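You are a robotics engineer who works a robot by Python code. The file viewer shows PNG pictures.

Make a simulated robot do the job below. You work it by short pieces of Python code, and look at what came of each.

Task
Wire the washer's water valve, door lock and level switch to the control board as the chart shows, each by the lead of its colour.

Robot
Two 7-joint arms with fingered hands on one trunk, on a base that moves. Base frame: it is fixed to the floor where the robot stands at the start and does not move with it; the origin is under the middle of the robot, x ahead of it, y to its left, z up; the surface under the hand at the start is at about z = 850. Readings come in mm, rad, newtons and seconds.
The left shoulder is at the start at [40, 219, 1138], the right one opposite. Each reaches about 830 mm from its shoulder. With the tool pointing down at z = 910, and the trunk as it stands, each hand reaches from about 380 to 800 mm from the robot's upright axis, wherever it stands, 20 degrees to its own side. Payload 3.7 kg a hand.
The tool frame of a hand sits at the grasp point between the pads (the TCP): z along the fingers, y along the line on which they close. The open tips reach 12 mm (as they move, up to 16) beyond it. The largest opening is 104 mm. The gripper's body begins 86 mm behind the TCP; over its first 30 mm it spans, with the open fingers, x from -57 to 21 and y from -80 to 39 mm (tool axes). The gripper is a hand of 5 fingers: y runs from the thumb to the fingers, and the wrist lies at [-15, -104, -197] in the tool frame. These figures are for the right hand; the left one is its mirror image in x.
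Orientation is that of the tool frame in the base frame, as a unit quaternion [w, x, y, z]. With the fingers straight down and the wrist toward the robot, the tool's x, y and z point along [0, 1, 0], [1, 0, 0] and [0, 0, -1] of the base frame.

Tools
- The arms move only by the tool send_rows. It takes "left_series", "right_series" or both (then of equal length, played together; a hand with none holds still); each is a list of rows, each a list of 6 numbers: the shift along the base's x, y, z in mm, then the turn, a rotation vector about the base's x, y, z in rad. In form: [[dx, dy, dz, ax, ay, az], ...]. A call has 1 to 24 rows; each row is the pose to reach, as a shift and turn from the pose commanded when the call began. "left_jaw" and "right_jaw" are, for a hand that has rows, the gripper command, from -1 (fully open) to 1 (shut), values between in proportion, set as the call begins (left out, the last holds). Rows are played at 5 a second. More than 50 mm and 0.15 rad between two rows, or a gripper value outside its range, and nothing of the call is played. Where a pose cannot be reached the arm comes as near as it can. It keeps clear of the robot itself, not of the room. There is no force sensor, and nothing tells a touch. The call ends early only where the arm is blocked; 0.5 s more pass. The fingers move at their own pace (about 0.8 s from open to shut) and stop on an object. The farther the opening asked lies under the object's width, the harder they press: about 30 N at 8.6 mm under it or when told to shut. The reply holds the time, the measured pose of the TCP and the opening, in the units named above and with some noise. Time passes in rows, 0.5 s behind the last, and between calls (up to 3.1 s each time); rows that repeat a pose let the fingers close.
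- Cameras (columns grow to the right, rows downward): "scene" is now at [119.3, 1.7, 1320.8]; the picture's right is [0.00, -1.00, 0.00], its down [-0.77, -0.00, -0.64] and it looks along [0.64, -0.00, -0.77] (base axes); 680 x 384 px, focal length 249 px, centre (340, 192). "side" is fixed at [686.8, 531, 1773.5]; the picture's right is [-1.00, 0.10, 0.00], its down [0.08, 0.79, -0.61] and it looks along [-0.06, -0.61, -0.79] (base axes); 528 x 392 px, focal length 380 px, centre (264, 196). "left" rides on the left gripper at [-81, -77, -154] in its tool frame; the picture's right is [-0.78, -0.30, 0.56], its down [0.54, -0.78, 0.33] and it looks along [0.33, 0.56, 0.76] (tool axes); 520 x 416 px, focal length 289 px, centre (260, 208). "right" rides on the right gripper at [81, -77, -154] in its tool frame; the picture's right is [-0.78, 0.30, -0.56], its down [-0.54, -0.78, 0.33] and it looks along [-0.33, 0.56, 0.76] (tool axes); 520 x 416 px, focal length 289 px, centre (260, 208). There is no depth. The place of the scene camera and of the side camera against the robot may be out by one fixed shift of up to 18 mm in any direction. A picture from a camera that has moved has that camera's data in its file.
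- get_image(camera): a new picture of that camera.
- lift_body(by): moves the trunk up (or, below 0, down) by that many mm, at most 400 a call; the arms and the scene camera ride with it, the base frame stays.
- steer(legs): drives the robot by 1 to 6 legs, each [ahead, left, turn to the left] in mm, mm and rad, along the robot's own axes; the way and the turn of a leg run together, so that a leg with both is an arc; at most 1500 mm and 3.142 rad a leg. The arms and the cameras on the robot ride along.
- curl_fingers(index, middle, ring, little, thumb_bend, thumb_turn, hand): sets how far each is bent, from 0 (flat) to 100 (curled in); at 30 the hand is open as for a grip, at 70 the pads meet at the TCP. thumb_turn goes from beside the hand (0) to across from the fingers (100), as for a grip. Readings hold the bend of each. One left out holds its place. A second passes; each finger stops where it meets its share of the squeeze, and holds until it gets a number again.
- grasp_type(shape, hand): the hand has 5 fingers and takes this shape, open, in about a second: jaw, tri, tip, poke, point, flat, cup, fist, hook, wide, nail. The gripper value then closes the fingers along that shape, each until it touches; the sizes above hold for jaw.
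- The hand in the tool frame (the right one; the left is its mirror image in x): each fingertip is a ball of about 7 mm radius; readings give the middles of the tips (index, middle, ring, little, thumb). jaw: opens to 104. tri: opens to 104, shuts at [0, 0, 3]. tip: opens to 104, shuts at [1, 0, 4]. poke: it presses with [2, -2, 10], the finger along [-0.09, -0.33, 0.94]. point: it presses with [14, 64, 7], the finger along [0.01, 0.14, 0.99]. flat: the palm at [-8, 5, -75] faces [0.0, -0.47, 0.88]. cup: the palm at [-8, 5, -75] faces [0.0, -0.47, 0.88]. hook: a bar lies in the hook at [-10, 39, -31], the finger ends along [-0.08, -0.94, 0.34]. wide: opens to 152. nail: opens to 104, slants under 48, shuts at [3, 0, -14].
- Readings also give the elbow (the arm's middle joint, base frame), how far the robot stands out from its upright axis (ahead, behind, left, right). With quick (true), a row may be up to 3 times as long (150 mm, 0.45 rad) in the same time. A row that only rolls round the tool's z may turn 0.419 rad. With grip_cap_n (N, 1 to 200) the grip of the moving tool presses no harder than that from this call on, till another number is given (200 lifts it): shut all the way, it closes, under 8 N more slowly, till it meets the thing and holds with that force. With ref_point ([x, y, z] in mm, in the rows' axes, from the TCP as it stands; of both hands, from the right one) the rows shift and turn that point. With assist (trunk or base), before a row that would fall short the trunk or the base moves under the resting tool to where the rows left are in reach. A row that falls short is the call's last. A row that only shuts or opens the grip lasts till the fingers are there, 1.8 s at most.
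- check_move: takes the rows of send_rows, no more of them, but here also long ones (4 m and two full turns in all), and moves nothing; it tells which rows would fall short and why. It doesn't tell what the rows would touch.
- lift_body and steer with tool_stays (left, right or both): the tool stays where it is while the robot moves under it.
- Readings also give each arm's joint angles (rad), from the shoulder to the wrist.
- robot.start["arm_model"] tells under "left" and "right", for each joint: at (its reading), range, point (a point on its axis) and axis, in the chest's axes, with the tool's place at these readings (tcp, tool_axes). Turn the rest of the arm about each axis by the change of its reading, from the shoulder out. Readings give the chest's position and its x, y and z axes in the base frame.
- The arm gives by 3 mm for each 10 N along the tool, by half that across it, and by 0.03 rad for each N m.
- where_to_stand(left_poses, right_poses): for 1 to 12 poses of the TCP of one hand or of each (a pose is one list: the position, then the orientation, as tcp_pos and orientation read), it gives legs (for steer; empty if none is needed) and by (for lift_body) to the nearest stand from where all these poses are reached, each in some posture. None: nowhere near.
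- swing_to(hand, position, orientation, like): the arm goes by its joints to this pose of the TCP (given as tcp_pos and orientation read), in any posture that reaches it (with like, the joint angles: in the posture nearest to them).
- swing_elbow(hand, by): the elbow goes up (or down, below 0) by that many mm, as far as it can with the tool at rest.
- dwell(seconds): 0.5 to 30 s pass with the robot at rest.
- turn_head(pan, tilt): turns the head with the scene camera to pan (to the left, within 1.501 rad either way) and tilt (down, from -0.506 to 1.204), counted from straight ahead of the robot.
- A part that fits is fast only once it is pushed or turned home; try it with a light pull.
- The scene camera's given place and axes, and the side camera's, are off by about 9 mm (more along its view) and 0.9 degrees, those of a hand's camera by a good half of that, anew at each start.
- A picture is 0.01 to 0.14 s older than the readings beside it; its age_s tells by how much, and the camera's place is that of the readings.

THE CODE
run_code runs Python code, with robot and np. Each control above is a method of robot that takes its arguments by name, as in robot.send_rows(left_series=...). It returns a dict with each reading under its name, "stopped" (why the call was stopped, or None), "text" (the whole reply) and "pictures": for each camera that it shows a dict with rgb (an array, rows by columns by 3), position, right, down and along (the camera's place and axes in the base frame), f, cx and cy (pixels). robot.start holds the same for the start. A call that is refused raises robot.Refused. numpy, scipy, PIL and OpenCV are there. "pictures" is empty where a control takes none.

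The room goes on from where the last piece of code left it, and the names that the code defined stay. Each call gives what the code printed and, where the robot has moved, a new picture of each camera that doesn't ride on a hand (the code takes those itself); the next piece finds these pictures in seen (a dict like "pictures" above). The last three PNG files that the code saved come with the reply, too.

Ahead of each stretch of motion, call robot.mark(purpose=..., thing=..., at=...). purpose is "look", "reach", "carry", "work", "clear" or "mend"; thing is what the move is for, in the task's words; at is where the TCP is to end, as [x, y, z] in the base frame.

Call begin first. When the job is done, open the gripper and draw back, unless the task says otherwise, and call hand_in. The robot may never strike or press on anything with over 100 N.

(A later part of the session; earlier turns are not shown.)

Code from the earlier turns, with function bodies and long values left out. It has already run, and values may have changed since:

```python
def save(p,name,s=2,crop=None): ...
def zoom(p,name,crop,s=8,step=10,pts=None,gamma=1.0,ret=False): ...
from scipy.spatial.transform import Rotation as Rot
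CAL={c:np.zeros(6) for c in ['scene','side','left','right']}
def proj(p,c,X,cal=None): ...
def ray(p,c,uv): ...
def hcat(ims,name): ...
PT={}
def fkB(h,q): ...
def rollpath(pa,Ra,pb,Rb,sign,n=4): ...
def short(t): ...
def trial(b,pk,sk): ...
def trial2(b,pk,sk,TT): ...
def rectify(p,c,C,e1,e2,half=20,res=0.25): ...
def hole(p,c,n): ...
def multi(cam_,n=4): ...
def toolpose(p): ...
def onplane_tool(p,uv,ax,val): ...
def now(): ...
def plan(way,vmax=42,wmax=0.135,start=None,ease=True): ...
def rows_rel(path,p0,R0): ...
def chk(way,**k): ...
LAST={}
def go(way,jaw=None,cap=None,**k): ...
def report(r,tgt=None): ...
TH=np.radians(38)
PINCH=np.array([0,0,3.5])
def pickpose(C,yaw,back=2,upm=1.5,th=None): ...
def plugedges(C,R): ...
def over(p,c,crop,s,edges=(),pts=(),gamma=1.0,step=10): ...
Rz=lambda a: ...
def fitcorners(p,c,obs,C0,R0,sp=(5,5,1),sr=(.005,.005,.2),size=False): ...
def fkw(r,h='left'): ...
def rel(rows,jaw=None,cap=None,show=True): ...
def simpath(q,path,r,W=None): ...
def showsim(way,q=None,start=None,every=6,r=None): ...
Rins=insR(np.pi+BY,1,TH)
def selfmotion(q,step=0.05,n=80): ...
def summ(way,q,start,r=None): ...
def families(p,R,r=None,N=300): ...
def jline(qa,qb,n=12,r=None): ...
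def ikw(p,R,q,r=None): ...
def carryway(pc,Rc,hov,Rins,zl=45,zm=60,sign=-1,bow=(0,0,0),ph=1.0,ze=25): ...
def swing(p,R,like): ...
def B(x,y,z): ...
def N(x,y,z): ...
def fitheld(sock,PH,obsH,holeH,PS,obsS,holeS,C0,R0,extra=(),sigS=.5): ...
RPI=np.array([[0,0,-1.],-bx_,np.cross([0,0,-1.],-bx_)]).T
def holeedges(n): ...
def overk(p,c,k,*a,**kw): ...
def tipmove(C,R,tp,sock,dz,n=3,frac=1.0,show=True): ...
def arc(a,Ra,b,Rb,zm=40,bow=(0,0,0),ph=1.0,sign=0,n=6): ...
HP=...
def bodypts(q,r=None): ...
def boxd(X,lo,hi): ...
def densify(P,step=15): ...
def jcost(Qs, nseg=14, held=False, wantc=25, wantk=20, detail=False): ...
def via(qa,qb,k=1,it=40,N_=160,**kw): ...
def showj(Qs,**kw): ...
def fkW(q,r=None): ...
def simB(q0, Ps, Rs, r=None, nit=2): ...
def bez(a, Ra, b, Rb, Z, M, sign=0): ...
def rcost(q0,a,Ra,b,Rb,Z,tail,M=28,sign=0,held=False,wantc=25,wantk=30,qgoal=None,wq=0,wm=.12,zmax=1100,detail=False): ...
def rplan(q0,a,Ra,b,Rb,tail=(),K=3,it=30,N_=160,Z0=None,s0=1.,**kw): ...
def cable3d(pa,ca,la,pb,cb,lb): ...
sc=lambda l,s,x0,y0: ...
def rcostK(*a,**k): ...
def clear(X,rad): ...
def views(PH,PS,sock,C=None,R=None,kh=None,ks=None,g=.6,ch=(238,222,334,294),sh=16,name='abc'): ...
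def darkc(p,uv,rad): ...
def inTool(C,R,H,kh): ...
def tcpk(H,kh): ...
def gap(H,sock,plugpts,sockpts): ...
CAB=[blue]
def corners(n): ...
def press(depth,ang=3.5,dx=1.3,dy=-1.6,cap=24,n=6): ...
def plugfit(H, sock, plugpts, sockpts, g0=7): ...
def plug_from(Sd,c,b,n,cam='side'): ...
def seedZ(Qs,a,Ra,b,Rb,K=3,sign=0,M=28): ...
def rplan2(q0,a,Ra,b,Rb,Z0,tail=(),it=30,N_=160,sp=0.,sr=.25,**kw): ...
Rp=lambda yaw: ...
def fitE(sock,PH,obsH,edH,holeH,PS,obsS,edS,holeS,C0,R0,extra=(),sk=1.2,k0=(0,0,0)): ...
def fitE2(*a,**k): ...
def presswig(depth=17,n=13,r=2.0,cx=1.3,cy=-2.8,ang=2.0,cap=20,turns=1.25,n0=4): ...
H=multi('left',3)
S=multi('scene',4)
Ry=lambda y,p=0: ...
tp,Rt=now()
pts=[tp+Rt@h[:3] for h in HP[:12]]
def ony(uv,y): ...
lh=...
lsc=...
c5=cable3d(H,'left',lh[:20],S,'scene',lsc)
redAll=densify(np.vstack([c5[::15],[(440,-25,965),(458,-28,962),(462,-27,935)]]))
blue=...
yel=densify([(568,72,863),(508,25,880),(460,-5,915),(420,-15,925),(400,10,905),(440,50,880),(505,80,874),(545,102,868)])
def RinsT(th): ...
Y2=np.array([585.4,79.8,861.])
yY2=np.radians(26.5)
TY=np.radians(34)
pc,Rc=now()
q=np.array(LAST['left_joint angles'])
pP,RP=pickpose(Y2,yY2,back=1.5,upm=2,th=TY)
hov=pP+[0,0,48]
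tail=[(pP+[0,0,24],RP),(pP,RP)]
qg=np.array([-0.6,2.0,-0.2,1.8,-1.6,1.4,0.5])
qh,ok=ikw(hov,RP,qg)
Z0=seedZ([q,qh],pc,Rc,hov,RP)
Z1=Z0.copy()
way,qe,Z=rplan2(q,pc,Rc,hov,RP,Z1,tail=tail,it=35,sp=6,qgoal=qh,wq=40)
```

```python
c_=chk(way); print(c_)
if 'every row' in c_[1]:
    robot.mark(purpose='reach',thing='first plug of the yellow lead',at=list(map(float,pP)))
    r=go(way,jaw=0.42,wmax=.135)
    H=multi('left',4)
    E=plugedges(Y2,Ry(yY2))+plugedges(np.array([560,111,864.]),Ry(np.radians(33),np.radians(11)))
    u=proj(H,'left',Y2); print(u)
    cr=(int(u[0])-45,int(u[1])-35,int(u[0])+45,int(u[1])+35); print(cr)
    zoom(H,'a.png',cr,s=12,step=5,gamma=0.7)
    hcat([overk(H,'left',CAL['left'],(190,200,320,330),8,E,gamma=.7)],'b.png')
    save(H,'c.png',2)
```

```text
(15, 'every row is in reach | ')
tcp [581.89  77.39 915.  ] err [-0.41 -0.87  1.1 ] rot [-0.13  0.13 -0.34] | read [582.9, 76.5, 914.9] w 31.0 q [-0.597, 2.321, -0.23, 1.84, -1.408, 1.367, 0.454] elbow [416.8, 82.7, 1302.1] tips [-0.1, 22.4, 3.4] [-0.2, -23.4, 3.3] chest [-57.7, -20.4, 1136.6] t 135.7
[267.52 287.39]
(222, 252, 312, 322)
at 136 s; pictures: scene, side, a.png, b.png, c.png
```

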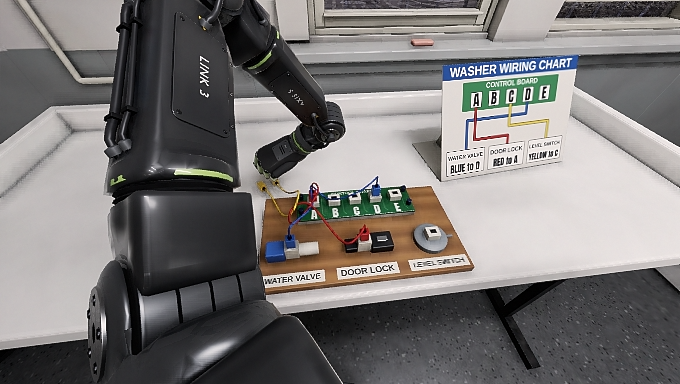

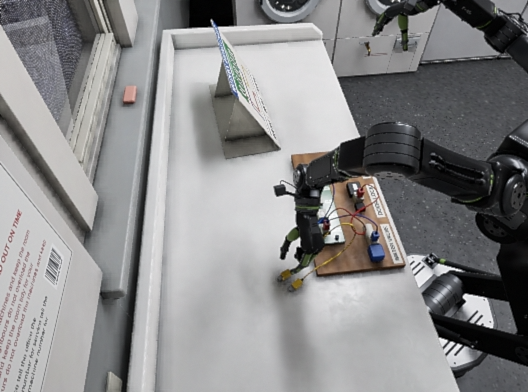

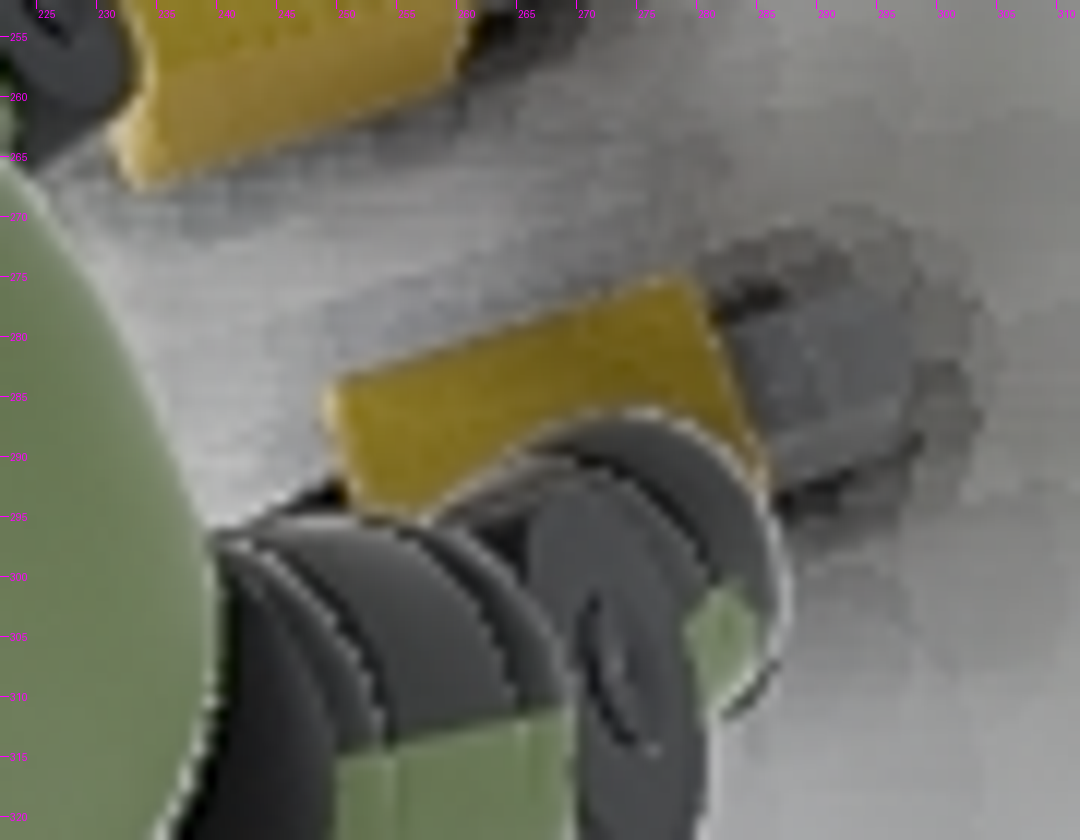

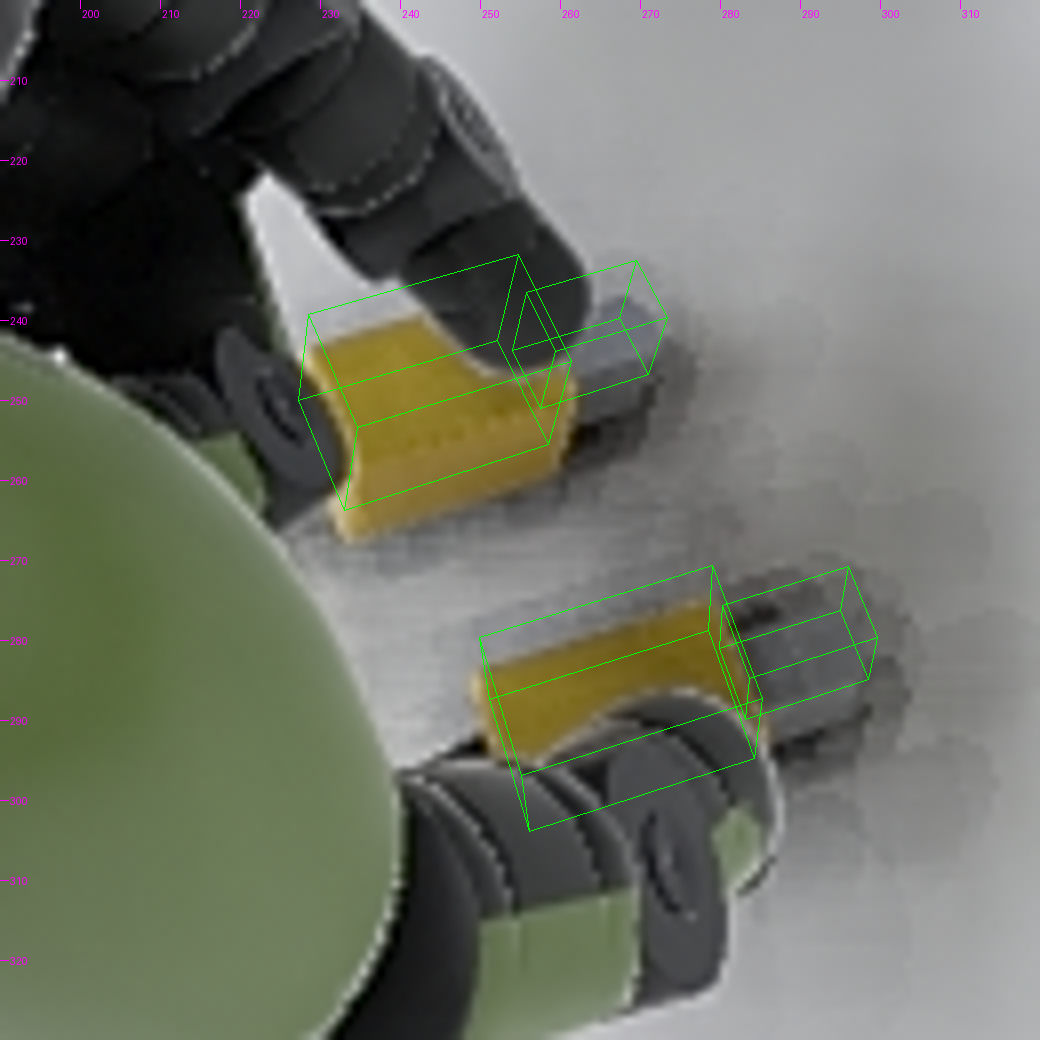

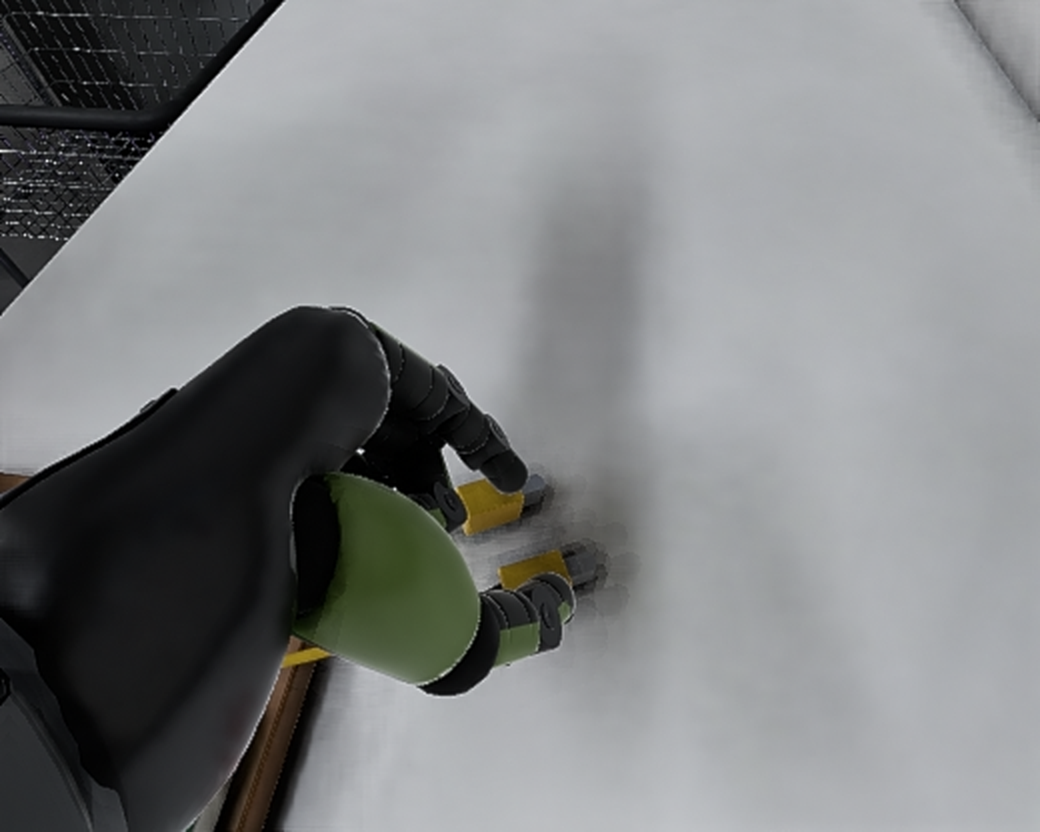

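```python
C,Rq,sz,rs=fitcorners(H,'left',[((-1,1,1),(249.5,283.5)),((1,1,1),(279.0,274.5))],Y2,Ry(yY2),sp=(5,5,.3))
yw=np.arctan2(Rq[1,0],Rq[0,0]); print(C,np.degrees(yw),rs)
pP,RP=pickpose(C,yw,back=2.0,upm=2,th=TY); pc,Rc=now(); print(pP,pP-pc)
r=go([(pP+[0,0,22],RP),(pP+[0,0,6],RP),(pP+[0,0,1],RP)],jaw=0.57,vmax=14)
H=multi('left',4); Sd=multi('side',3)
cr=(215,205,325,300)
zoom(H,'a.png',cr,s=10,step=5,gamma=0.7)
C2=C
zoom(Sd,'b.png',(265,230,345,300),s=12,step=5,gamma=0.8)
```

```text
[585.65  76.58 861.  ] 26.143668461716917 [ 0.06 -0.02 -0.06  0.01]
[582.1   74.84 865.9 ] [  0.2   -2.55 -49.1 ]
tcp [581.34  74.82 867.6 ] err [-0.76 -0.02  0.7 ] rot [-0.14  0.17  0.18] | read [582.5, 74.8, 866.5] w 21.0 q [-0.778, 2.29, -0.15, 1.792, -1.445, 1.304, 0.527] elbow [433.1, 65.3, 1269.8] tips [-0.3, 18.8, 4.8] [-0.2, -19.0, 3.1] chest [-57.7, -20.6, 1136.6] t 137.1
at 137 s; pictures: scene, side, a.png, b.png
```

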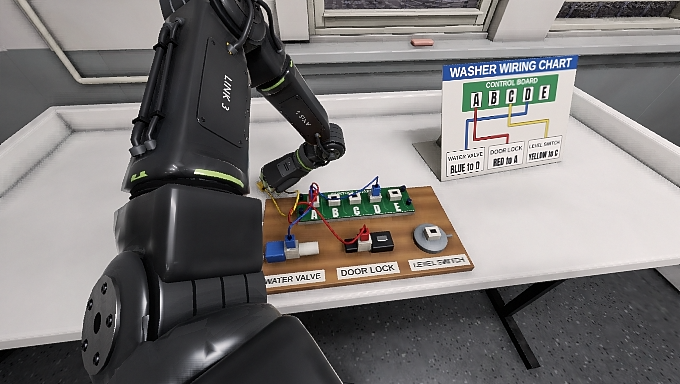

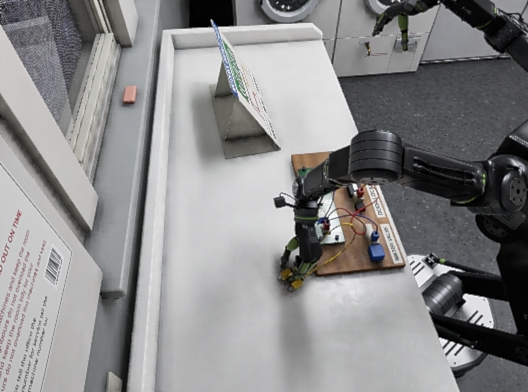

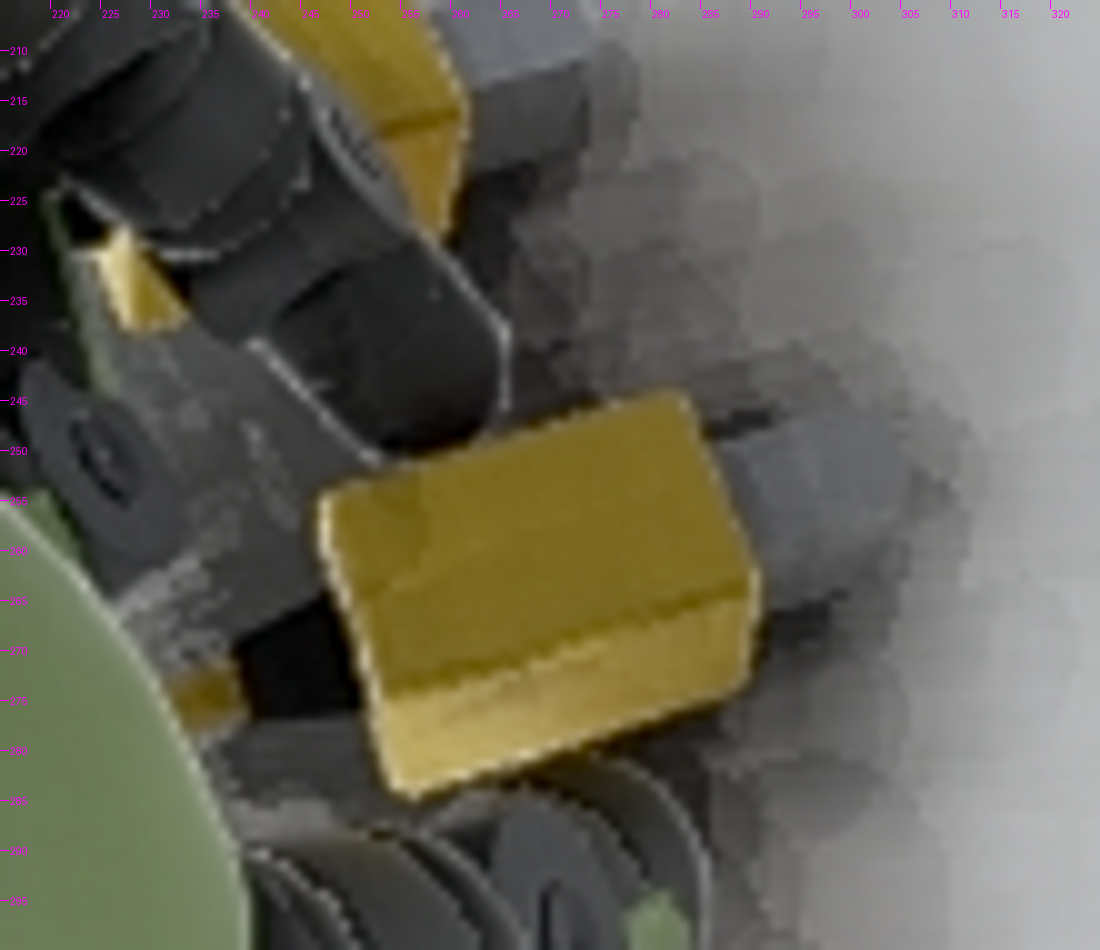

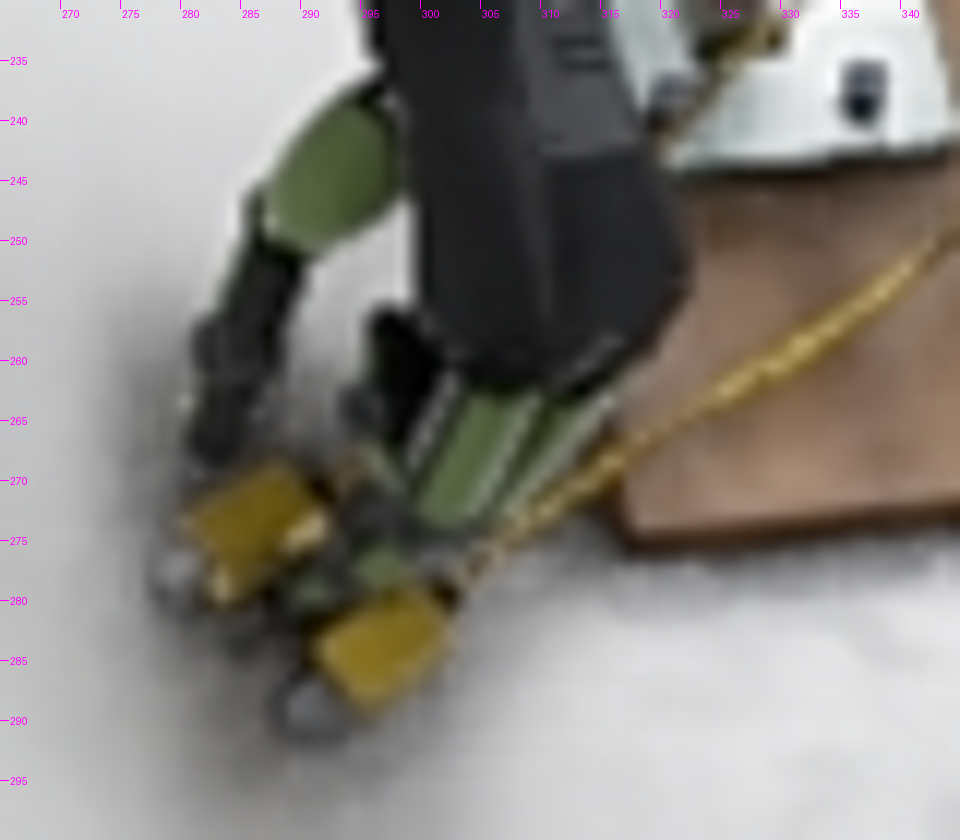

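```python
obs=[((-1,1,1),(247.0,254.3)),((1,1,1),(283.0,243.7)),((1,-1,1),(291,263)),((-1,-1,1),(253.5,274.8)),((-1,-1,-1),(255,285.0)),((1,-1,-1),(289.8,273))]
C,Rq,sz,rs=fitcorners(H,'left',obs,C2,Rq,sp=(5,5,.9)); yw=np.arctan2(Rq[1,0],Rq[0,0]); print(C,np.degrees(yw),rs)
tp,Rt=toolpose(H); pP,RP=pickpose(C,yw,back=2.3,upm=1.8,th=TY); d=pP-tp; print('shift',d, 'n',d@Rq)
d=np.clip(d,-2,2); d[2]=np.clip(d[2],-1.2,0.3)
rel([d*.6,d,d,d],jaw=1,cap=10)
H=multi('left',4)
zoom(H,'a.png',(225,225,325,300),s=10,step=5,gamma=0.7)
```

```text
[586.31  75.8  862.59] 27.205306433308653 [ 0.46  0.24 -0.36  0.06 -0.38 -0.08  0.55 -0.23  0.29 -0.42 -0.59  0.57]
shift [ 1.19 -0.97 -0.31] n [ 0.61 -1.4  -0.31]
tcp [581.88  74.34 866.83] | read [583.2, 75.6, 865.5] w 10.1 q [-0.782, 2.29, -0.147, 1.787, -1.443, 1.306, 0.524] elbow [428.9, 63.2, 1269.0] tips [-2.1, 12.1, 3.9] [0.4, -14.0, 2.7] chest [-57.7, -20.5, 1136.6] t 139.0
at 139 s; pictures: scene, side, a.png
```

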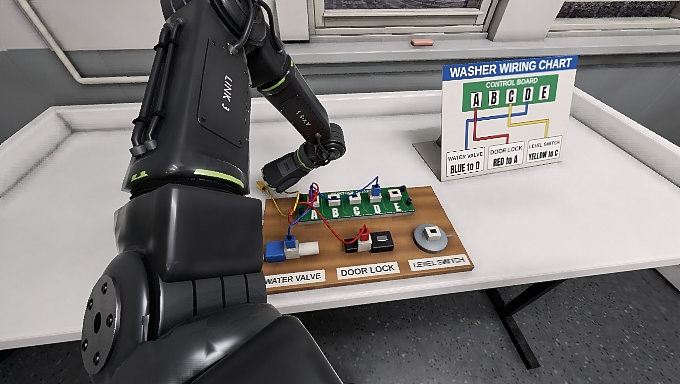

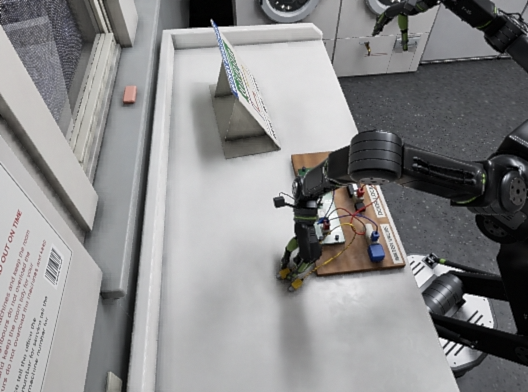

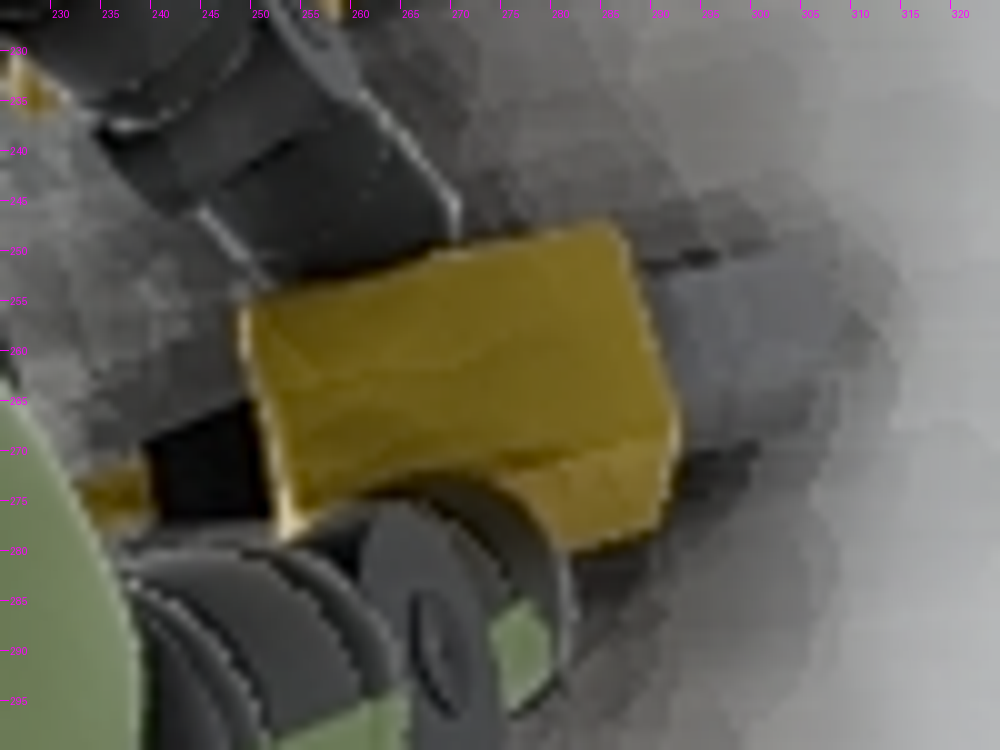

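```python
pc,Rc=now(); q=np.array(LAST['left_joint angles'])
CAB[:]=[blue,redAll]
lift=[(pc+[0,0,z],Rc) for z in (8,20,35)]; ql=simpath(q,lift,LAST)[-1][0]
RC=RinsT(34); RC=Rot.from_rotvec(np.radians([0,2.5,2.0])).as_matrix()@RC
hv=PT['C']+[-2.5,0,52]-RC@PINCH
qC,ok=ikw(hv,RC,np.array([0.42,1.72,-0.81,1.71,-0.32,1.15,0.2])); print(qC,ok)
Z0=seedZ([ql,qC],lift[-1][0],Rc,hv,RC); print(Z0)
Z1=Z0.copy(); Z1[:,:3]=[[-25,15,95],[0,0,-5],[0,0,25]]
tl=[(hv-[0,0,18],RC),(hv-[0,0,37],RC)]
way,qe,Z=rplan2(ql,lift[-1][0],Rc,hv,RC,Z1,tail=tl,it=35,sp=4,held=True,qgoal=qC,wq=40)
full=[lift[-1]]+way
print(summ(full,q,(pc,Rc)))
```

```text
[ 0.45  1.8  -0.86  1.75 -0.16  1.15  0.13] True
[[-27.86  56.81 -45.61   0.06  -0.01   0.12]
 [  6.01  23.99  13.19   0.02  -0.04   0.01]
 [  0.19   5.06   0.31   0.    -0.01   0.01]]
{'cost': 532.03, 'L': 284.97, 'rot': 108.98, 'clear': 17.6, 'arm': 70.41, 'cable': -21.3, 'm': 0.29, 'mend': 0.8, 'err': 0.01}
   [561.  54. 936.] [-0.35  2.22 -0.25  1.78 -1.19  1.43  0.33] clr 43 cab 59 elb [ 404.  137. 1307.]
   [536.  28. 970.] [-0.07  2.14 -0.33  1.73 -0.94  1.5   0.26] clr 52 cab 56 elb [ 388.  189. 1302.]
   [516.   3. 986.] [ 0.08  2.09 -0.4   1.71 -0.77  1.52  0.27] clr 59 cab 47 elb [ 382.  215. 1289.]
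   [500. -23. 995.] [ 0.19  2.04 -0.45  1.7  -0.64  1.5   0.29] clr 59 cab 23 elb [ 381.  231. 1275.]
   [ 486.  -51. 1000.] [ 0.29  1.99 -0.53  1.7  -0.5   1.44  0.3 ] clr 61 cab 26 elb [ 382.  243. 1256.]
   [475. -82. 992.] [ 0.38  1.92 -0.67  1.72 -0.35  1.33  0.26] clr 52 cab 42 elb [ 386.  251. 1233.]
   [ 464. -116.  965.] [ 0.43  1.83 -0.82  1.74 -0.19  1.18  0.16] clr 26 cab 14 elb [ 396.  250. 1204.]
   [ 462. -125.  957.] [ 0.43  1.8  -0.85  1.75 -0.15  1.14  0.12] clr 18 cab -21 elb [ 399.  249. 1195.]
   end [ 0.41  1.74 -0.9   1.71 -0.17  1.11  0.06]
('ok', 'minm 0.26 endm 0.76 dq 0.08', 'minelb 1195', 'q', array([ 0.44,  1.8 , -0.85,  1.75, -0.15,  1.14,  0.12]), 'elb', array([ 399.,  249., 1195.]))
at 139 s; pictures: none, as the robot has not moved
```

```python
Z2=Z.copy(); Z2[0,2]+=14
info,Ps,Rs,qq,d,dc=rcost(ql,lift[-1][0],Rc,hv,RC,Z2[None],tl,held=True,detail=True)
way=[(Ps[i],Rs[i]) for i in range(28)]; full=[lift[-1]]+way
print(summ(full,q,(pc,Rc))); c_=chk(full); print(c_)
if 'every row' in c_[1]:
    robot.mark(purpose='carry',thing='yellow lead plug to control board socket C',at=list(map(float,hv-[0,0,32])))
    r=go(full,wmax=.115)
    H=multi('left',4); S=multi('scene',4); Sd=multi('side',3)
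    save(H,'a.png',2)
    zoom(S,'b.png',(240,130,440,280),s=5,step=10,gamma=0.8)
    zoom(Sd,'c.png',(260,160,400,310),s=7,step=10,gamma=0.8)
```

```text
('ok', 'minm 0.26 endm 0.76 dq 0.08', 'minelb 1195', 'q', array([ 0.44,  1.8 , -0.86,  1.75, -0.16,  1.14,  0.13]), 'elb', array([ 399.,  249., 1195.]))
(17, 'every row is in reach | ')
tcp [ 461.03 -126.45  957.8 ] err [-0.54 -1.73  0.54] rot [0.57 0.11 0.04] | read [462.5, -127.4, 957.6] w 8.4 q [0.44, 1.803, -0.845, 1.751, -0.164, 1.14, 0.145] elbow [395.5, 248.2, 1194.4] tips [-0.7, 11.4, 4.5] [0.1, -13.0, 2.4] chest [-58.9, -20.7, 1136.4] t 143.3
at 143 s; pictures: scene, side, a.png, b.png, c.png
```

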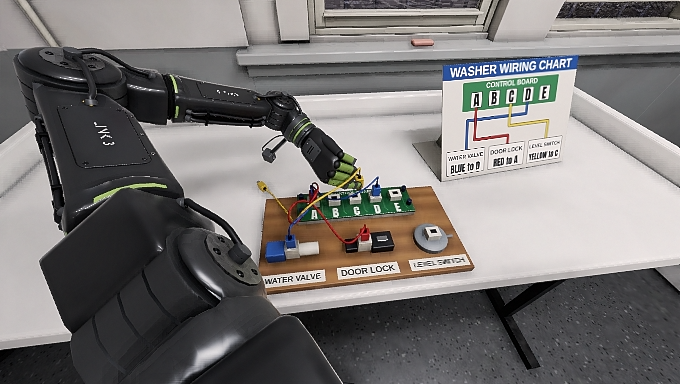

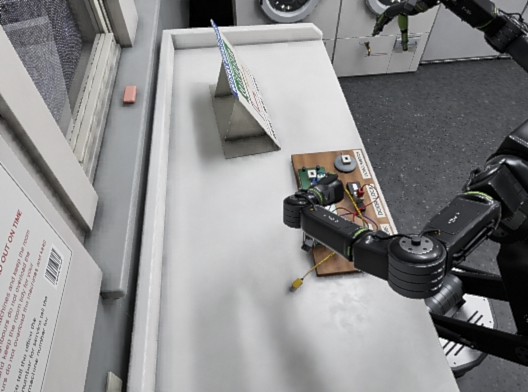

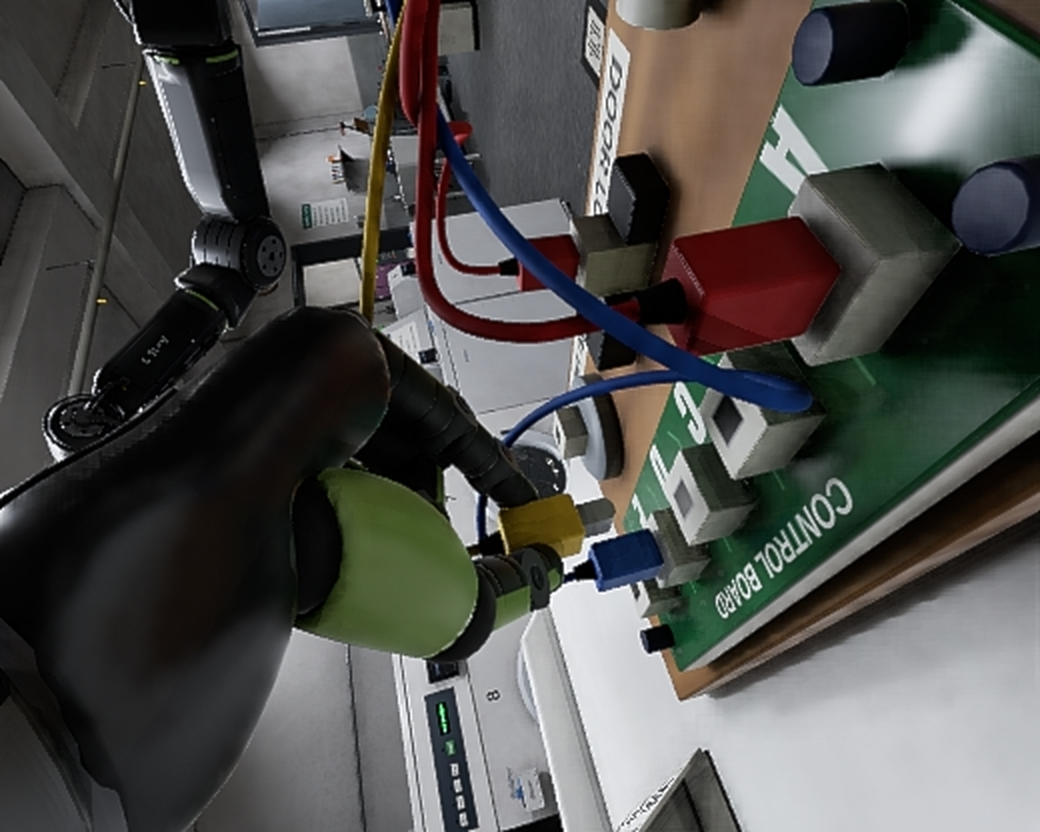

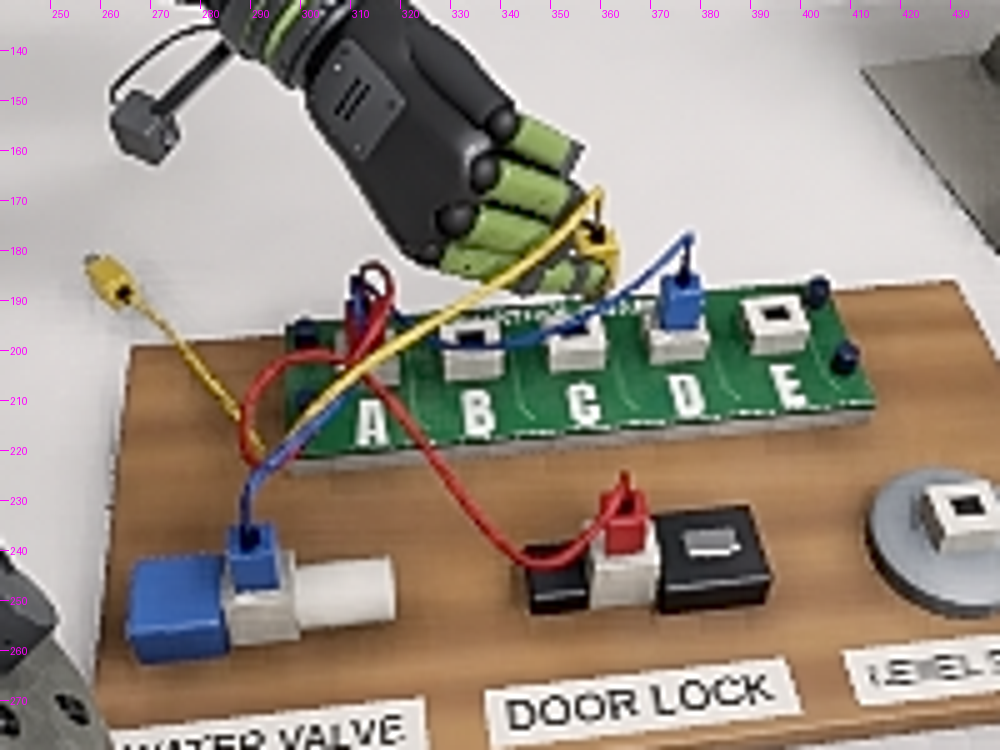

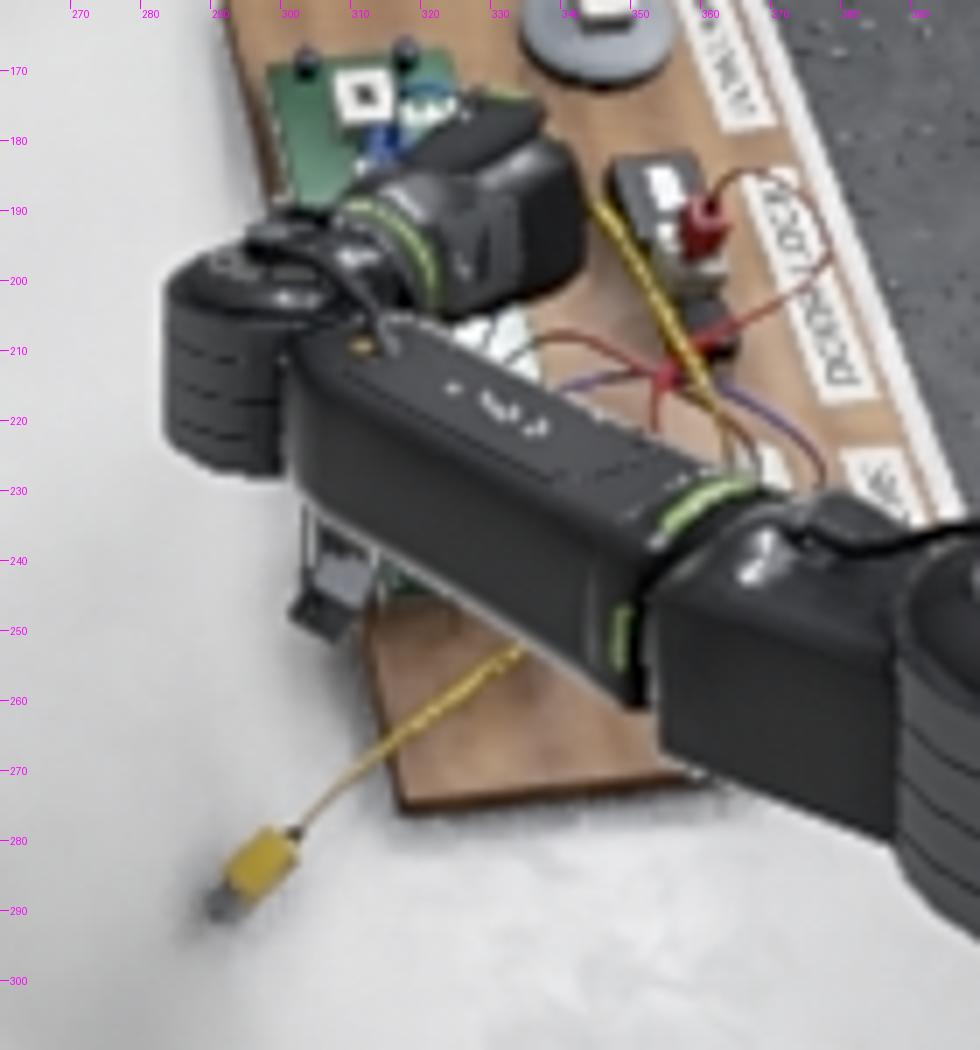

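```python
tp,Rt=toolpose(H); C0=tp+Rt@PINCH+[1.5,0,-2]
views(H,S,'C',C0,RPI,ch=(240,212,380,290),sh=8,g=.7,name='c')
zoom(H,'a.png',(242,236,314,288),s=15,step=2,gamma=0.7)
zoom(H,'b.png',(326,216,366,280),s=15,step=2,gamma=0.9)
```

```text
(240, 212, 380, 290) (336, 167, 372, 209)
at 143 s; pictures: c.png, a.png, b.png
```

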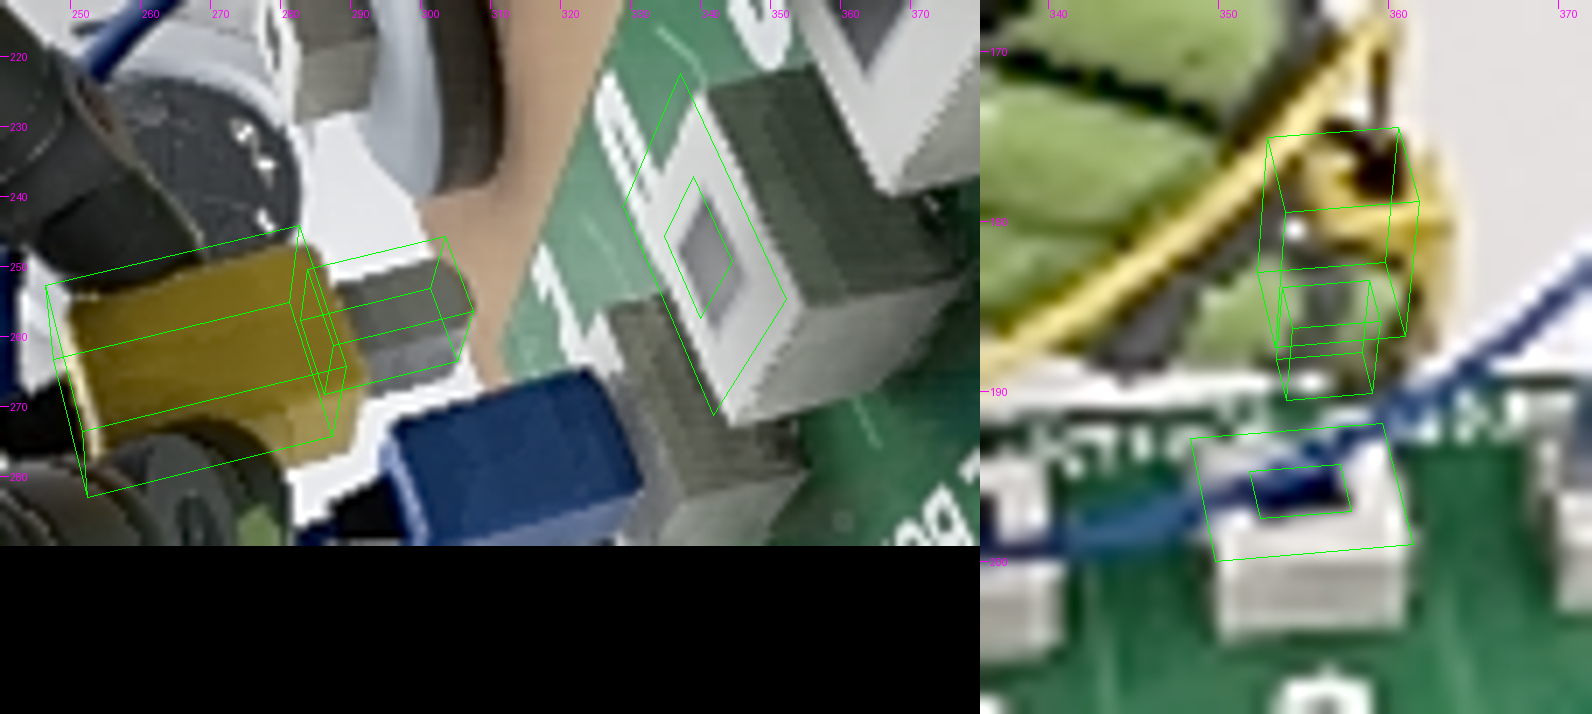

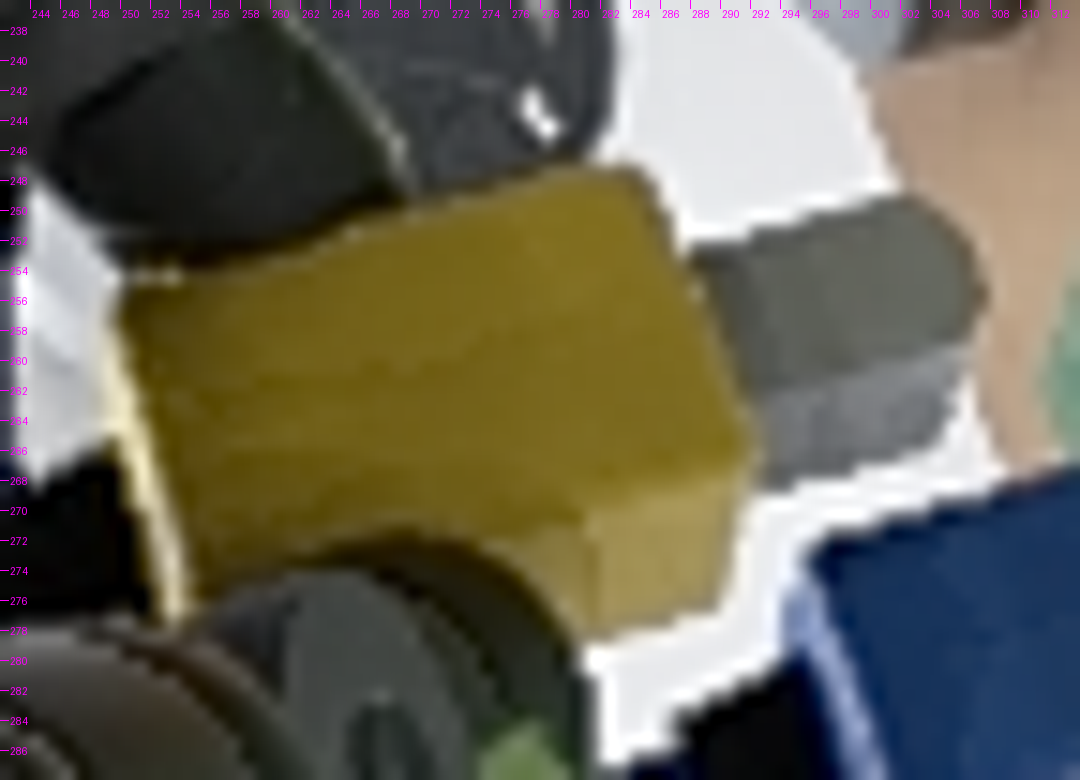

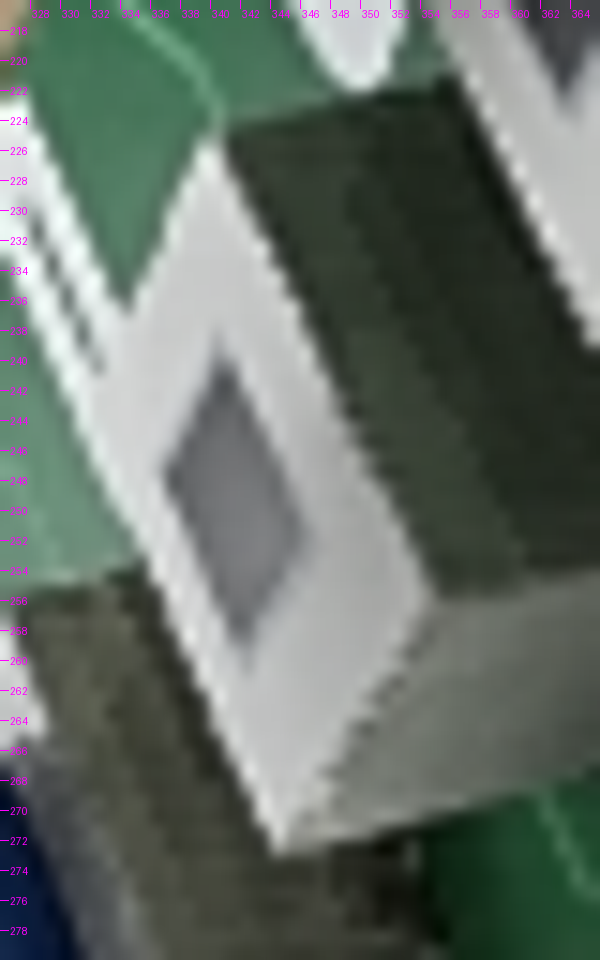

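```python
zoom(S,'a.png',(346,168,370,206),s=28,step=2,gamma=0.8)
print(proj(S,'scene',PT['C']),proj(S,'scene',PT['E']),[ (n,proj(S,'scene',PT['C'+n]).round(1),proj(H,'left',PT['C'+n]).round(1)) for n in ('pp','pm','mm','mp')])
```

```text
[354.85 195.9 ] [395.2  192.58] [('pp', array([348.4, 192.8]), array([352.3, 254.7])), ('pm', array([359.7, 191.9]), array([341.9, 271.3])), ('mm', array([361.5, 199.1]), array([329. , 241.6])), ('mp', array([349.9, 200. ]), array([337.2, 222.4]))]
at 143 s; pictures: a.png
```

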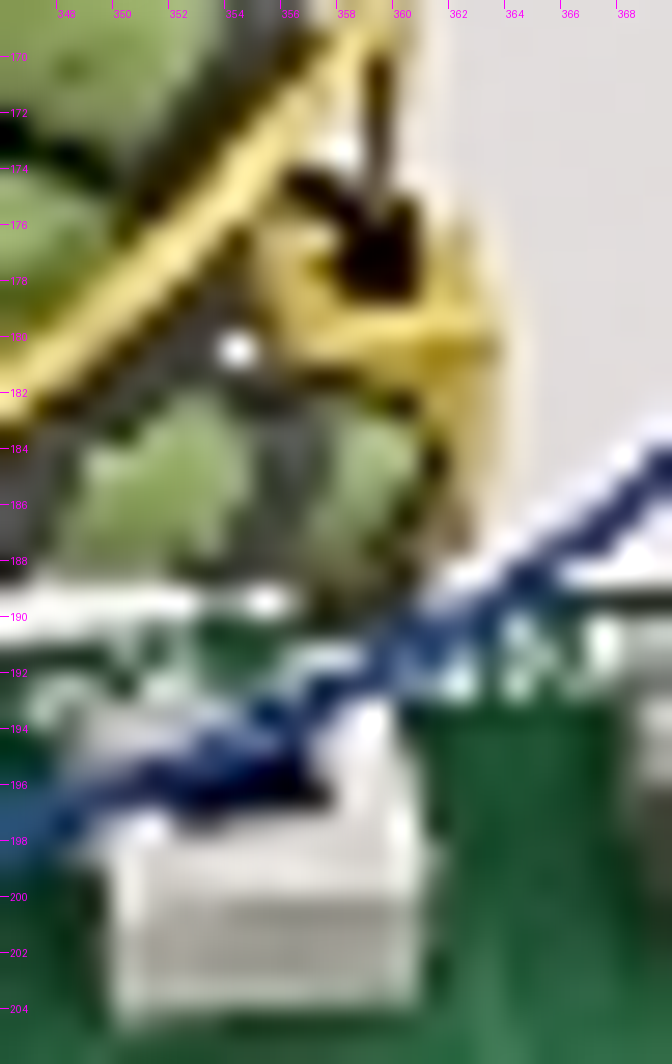

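```python
obsH=[(B(-1,1,1),(249.6,255.4),.5),(B(1,1,1),(285.2,246.2),.4),(B(1,-1,1),(292.4,266.5),.4),(B(1,-1,-1),(290.0,276.6),.4)]
edH=[(B(-1,1,1),B(-1,-1,1),(254.3,276),.5),(B(-1,-1,1),B(1,-1,1),(282,269.5),.5),(B(-1,-1,-1),B(1,-1,-1),(282,278.8),.4),
     (N(13,1,1),N(24,1,1),(289,252.3),.3),(N(13,1,1),N(24,1,1),(301,248.9),.3),(N(13,-1,1),N(24,-1,1),(294,262.1),.3),(N(13,-1,1),N(24,-1,1),(304,259.3),.3),(N(13,-1,-1),N(24,-1,-1),(294,268.7),.3),(N(13,-1,-1),N(24,-1,-1),(302,266.6),.3)]
obsS=[(B(-1,1,-1),(363.9,179.8),.4),(B(-1,-1,-1),(362.6,175.3),.6),(B(1,1,-1),(362.7,187.8),.5),(np.array([-12.3,0,0]),(359.4,177.6),.6)]
C,Rq,kh,ks=fitE('C',H,obsH,edH,(341.4,249.3),S,obsS,[],(354.8,195.8),C0,RPI,extra=[('Cmp',(340.1,224.5)),('Cpp',(355,255.8)),('Cpm',(344.6,273.3))],k0=(-1.7,-1.7,2.3))
views(H,S,'C',C,Rq,kh,ks,ch=(240,212,380,290),name='c',g=.8)
tp,Rt=toolpose(H); print(tcpk(H,kh),tp, Rt.T@(C-tcpk(H,kh)))
```

```text
tip-socket [-2.98 -5.6  23.07] sd [0.36 0.86 0.33] rot to fix [-0.61 -0.84 -0.35] sd [1.1  0.67 0.79] camoff [-0.8  -0.89  2.29  0.   -0.06 -0.06]
res [-0.44  0.48 -0.28  0.61 -0.68 -0.43  0.55 -1.18  1.23  0.88  1.04  1.26  0.38 -0.89 -1.33 -0.6  -0.42  1.21  0.03 -1.32 -0.91 -0.33  1.62 -1.05
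  0.05 -0.29 -0.71 -0.19 -0.17  0.2  -0.51 -0.24  0.03  0.23  0.62]
(240, 212, 380, 290) (336, 167, 372, 209)
[ 458.92 -127.92  958.08] [ 461.03 -126.45  957.8 ] [-1.36 -2.56  7.88]
at 143 s; pictures: c.png
```

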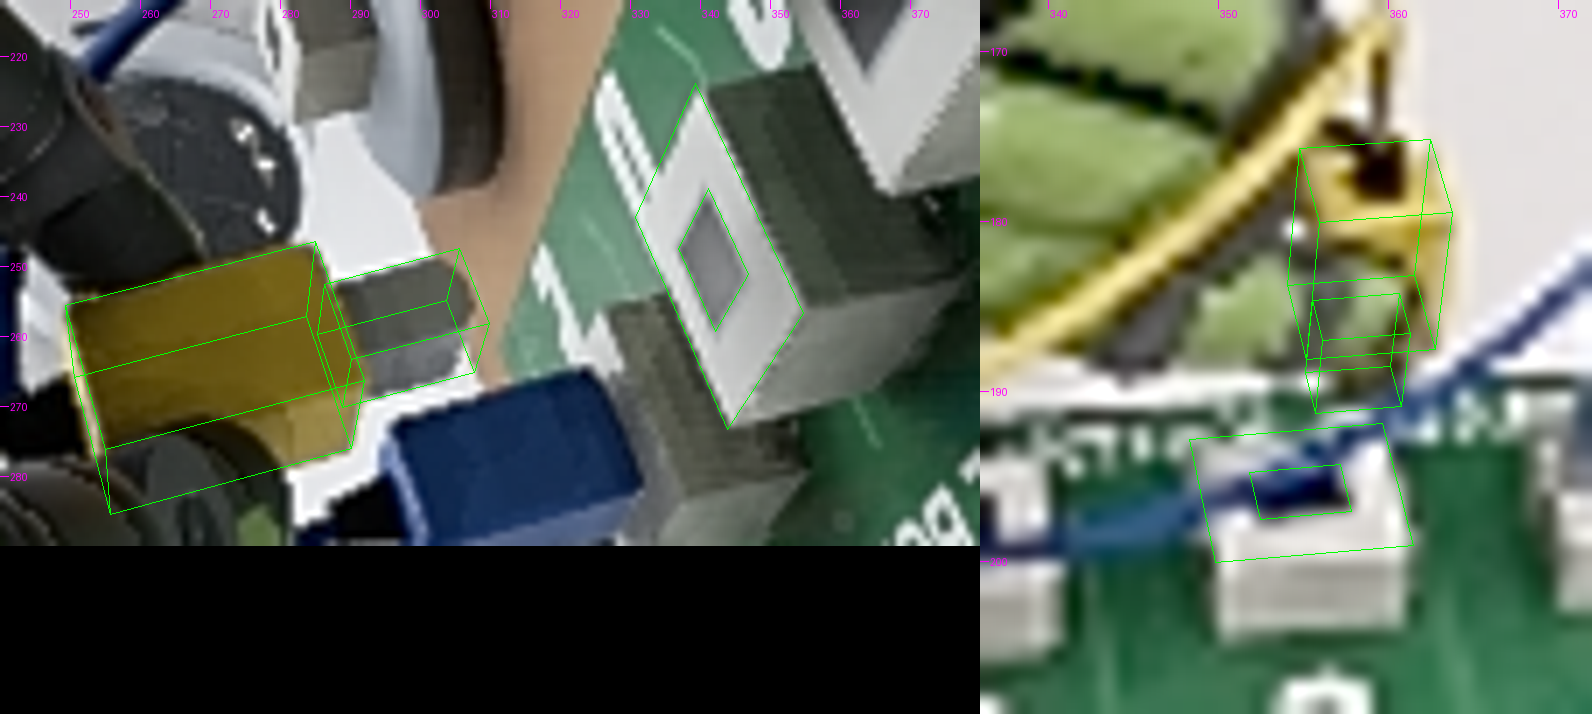

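```python
C,Rq=tipmove(C,Rq,tcpk(H,kh),'C',3.0,n=4)
H=multi('left',4); S=multi('scene',4)
zoom(H,'a.png',(242,228,330,296),s=12,step=2,gamma=0.7)
zoom(S,'b.png',(344,172,368,206),s=28,step=2,gamma=0.8)
views(H,S,'C',C,Rq,kh,ks,ch=(240,222,350,300),name='c',g=.8)
```

```text
tcp [ 463.71 -120.1   936.66] | read [465.0, -119.4, 937.3] w 8.4 q [0.431, 1.785, -0.895, 1.728, -0.161, 1.136, 0.065] elbow [400.5, 246.4, 1188.6] tips [-0.7, 11.4, 4.5] [0.1, -13.0, 2.4] chest [-59.2, -20.7, 1136.4] t 144.6
(240, 222, 350, 300) (336, 167, 372, 209)
at 145 s; pictures: scene, side, a.png, b.png, c.png
```

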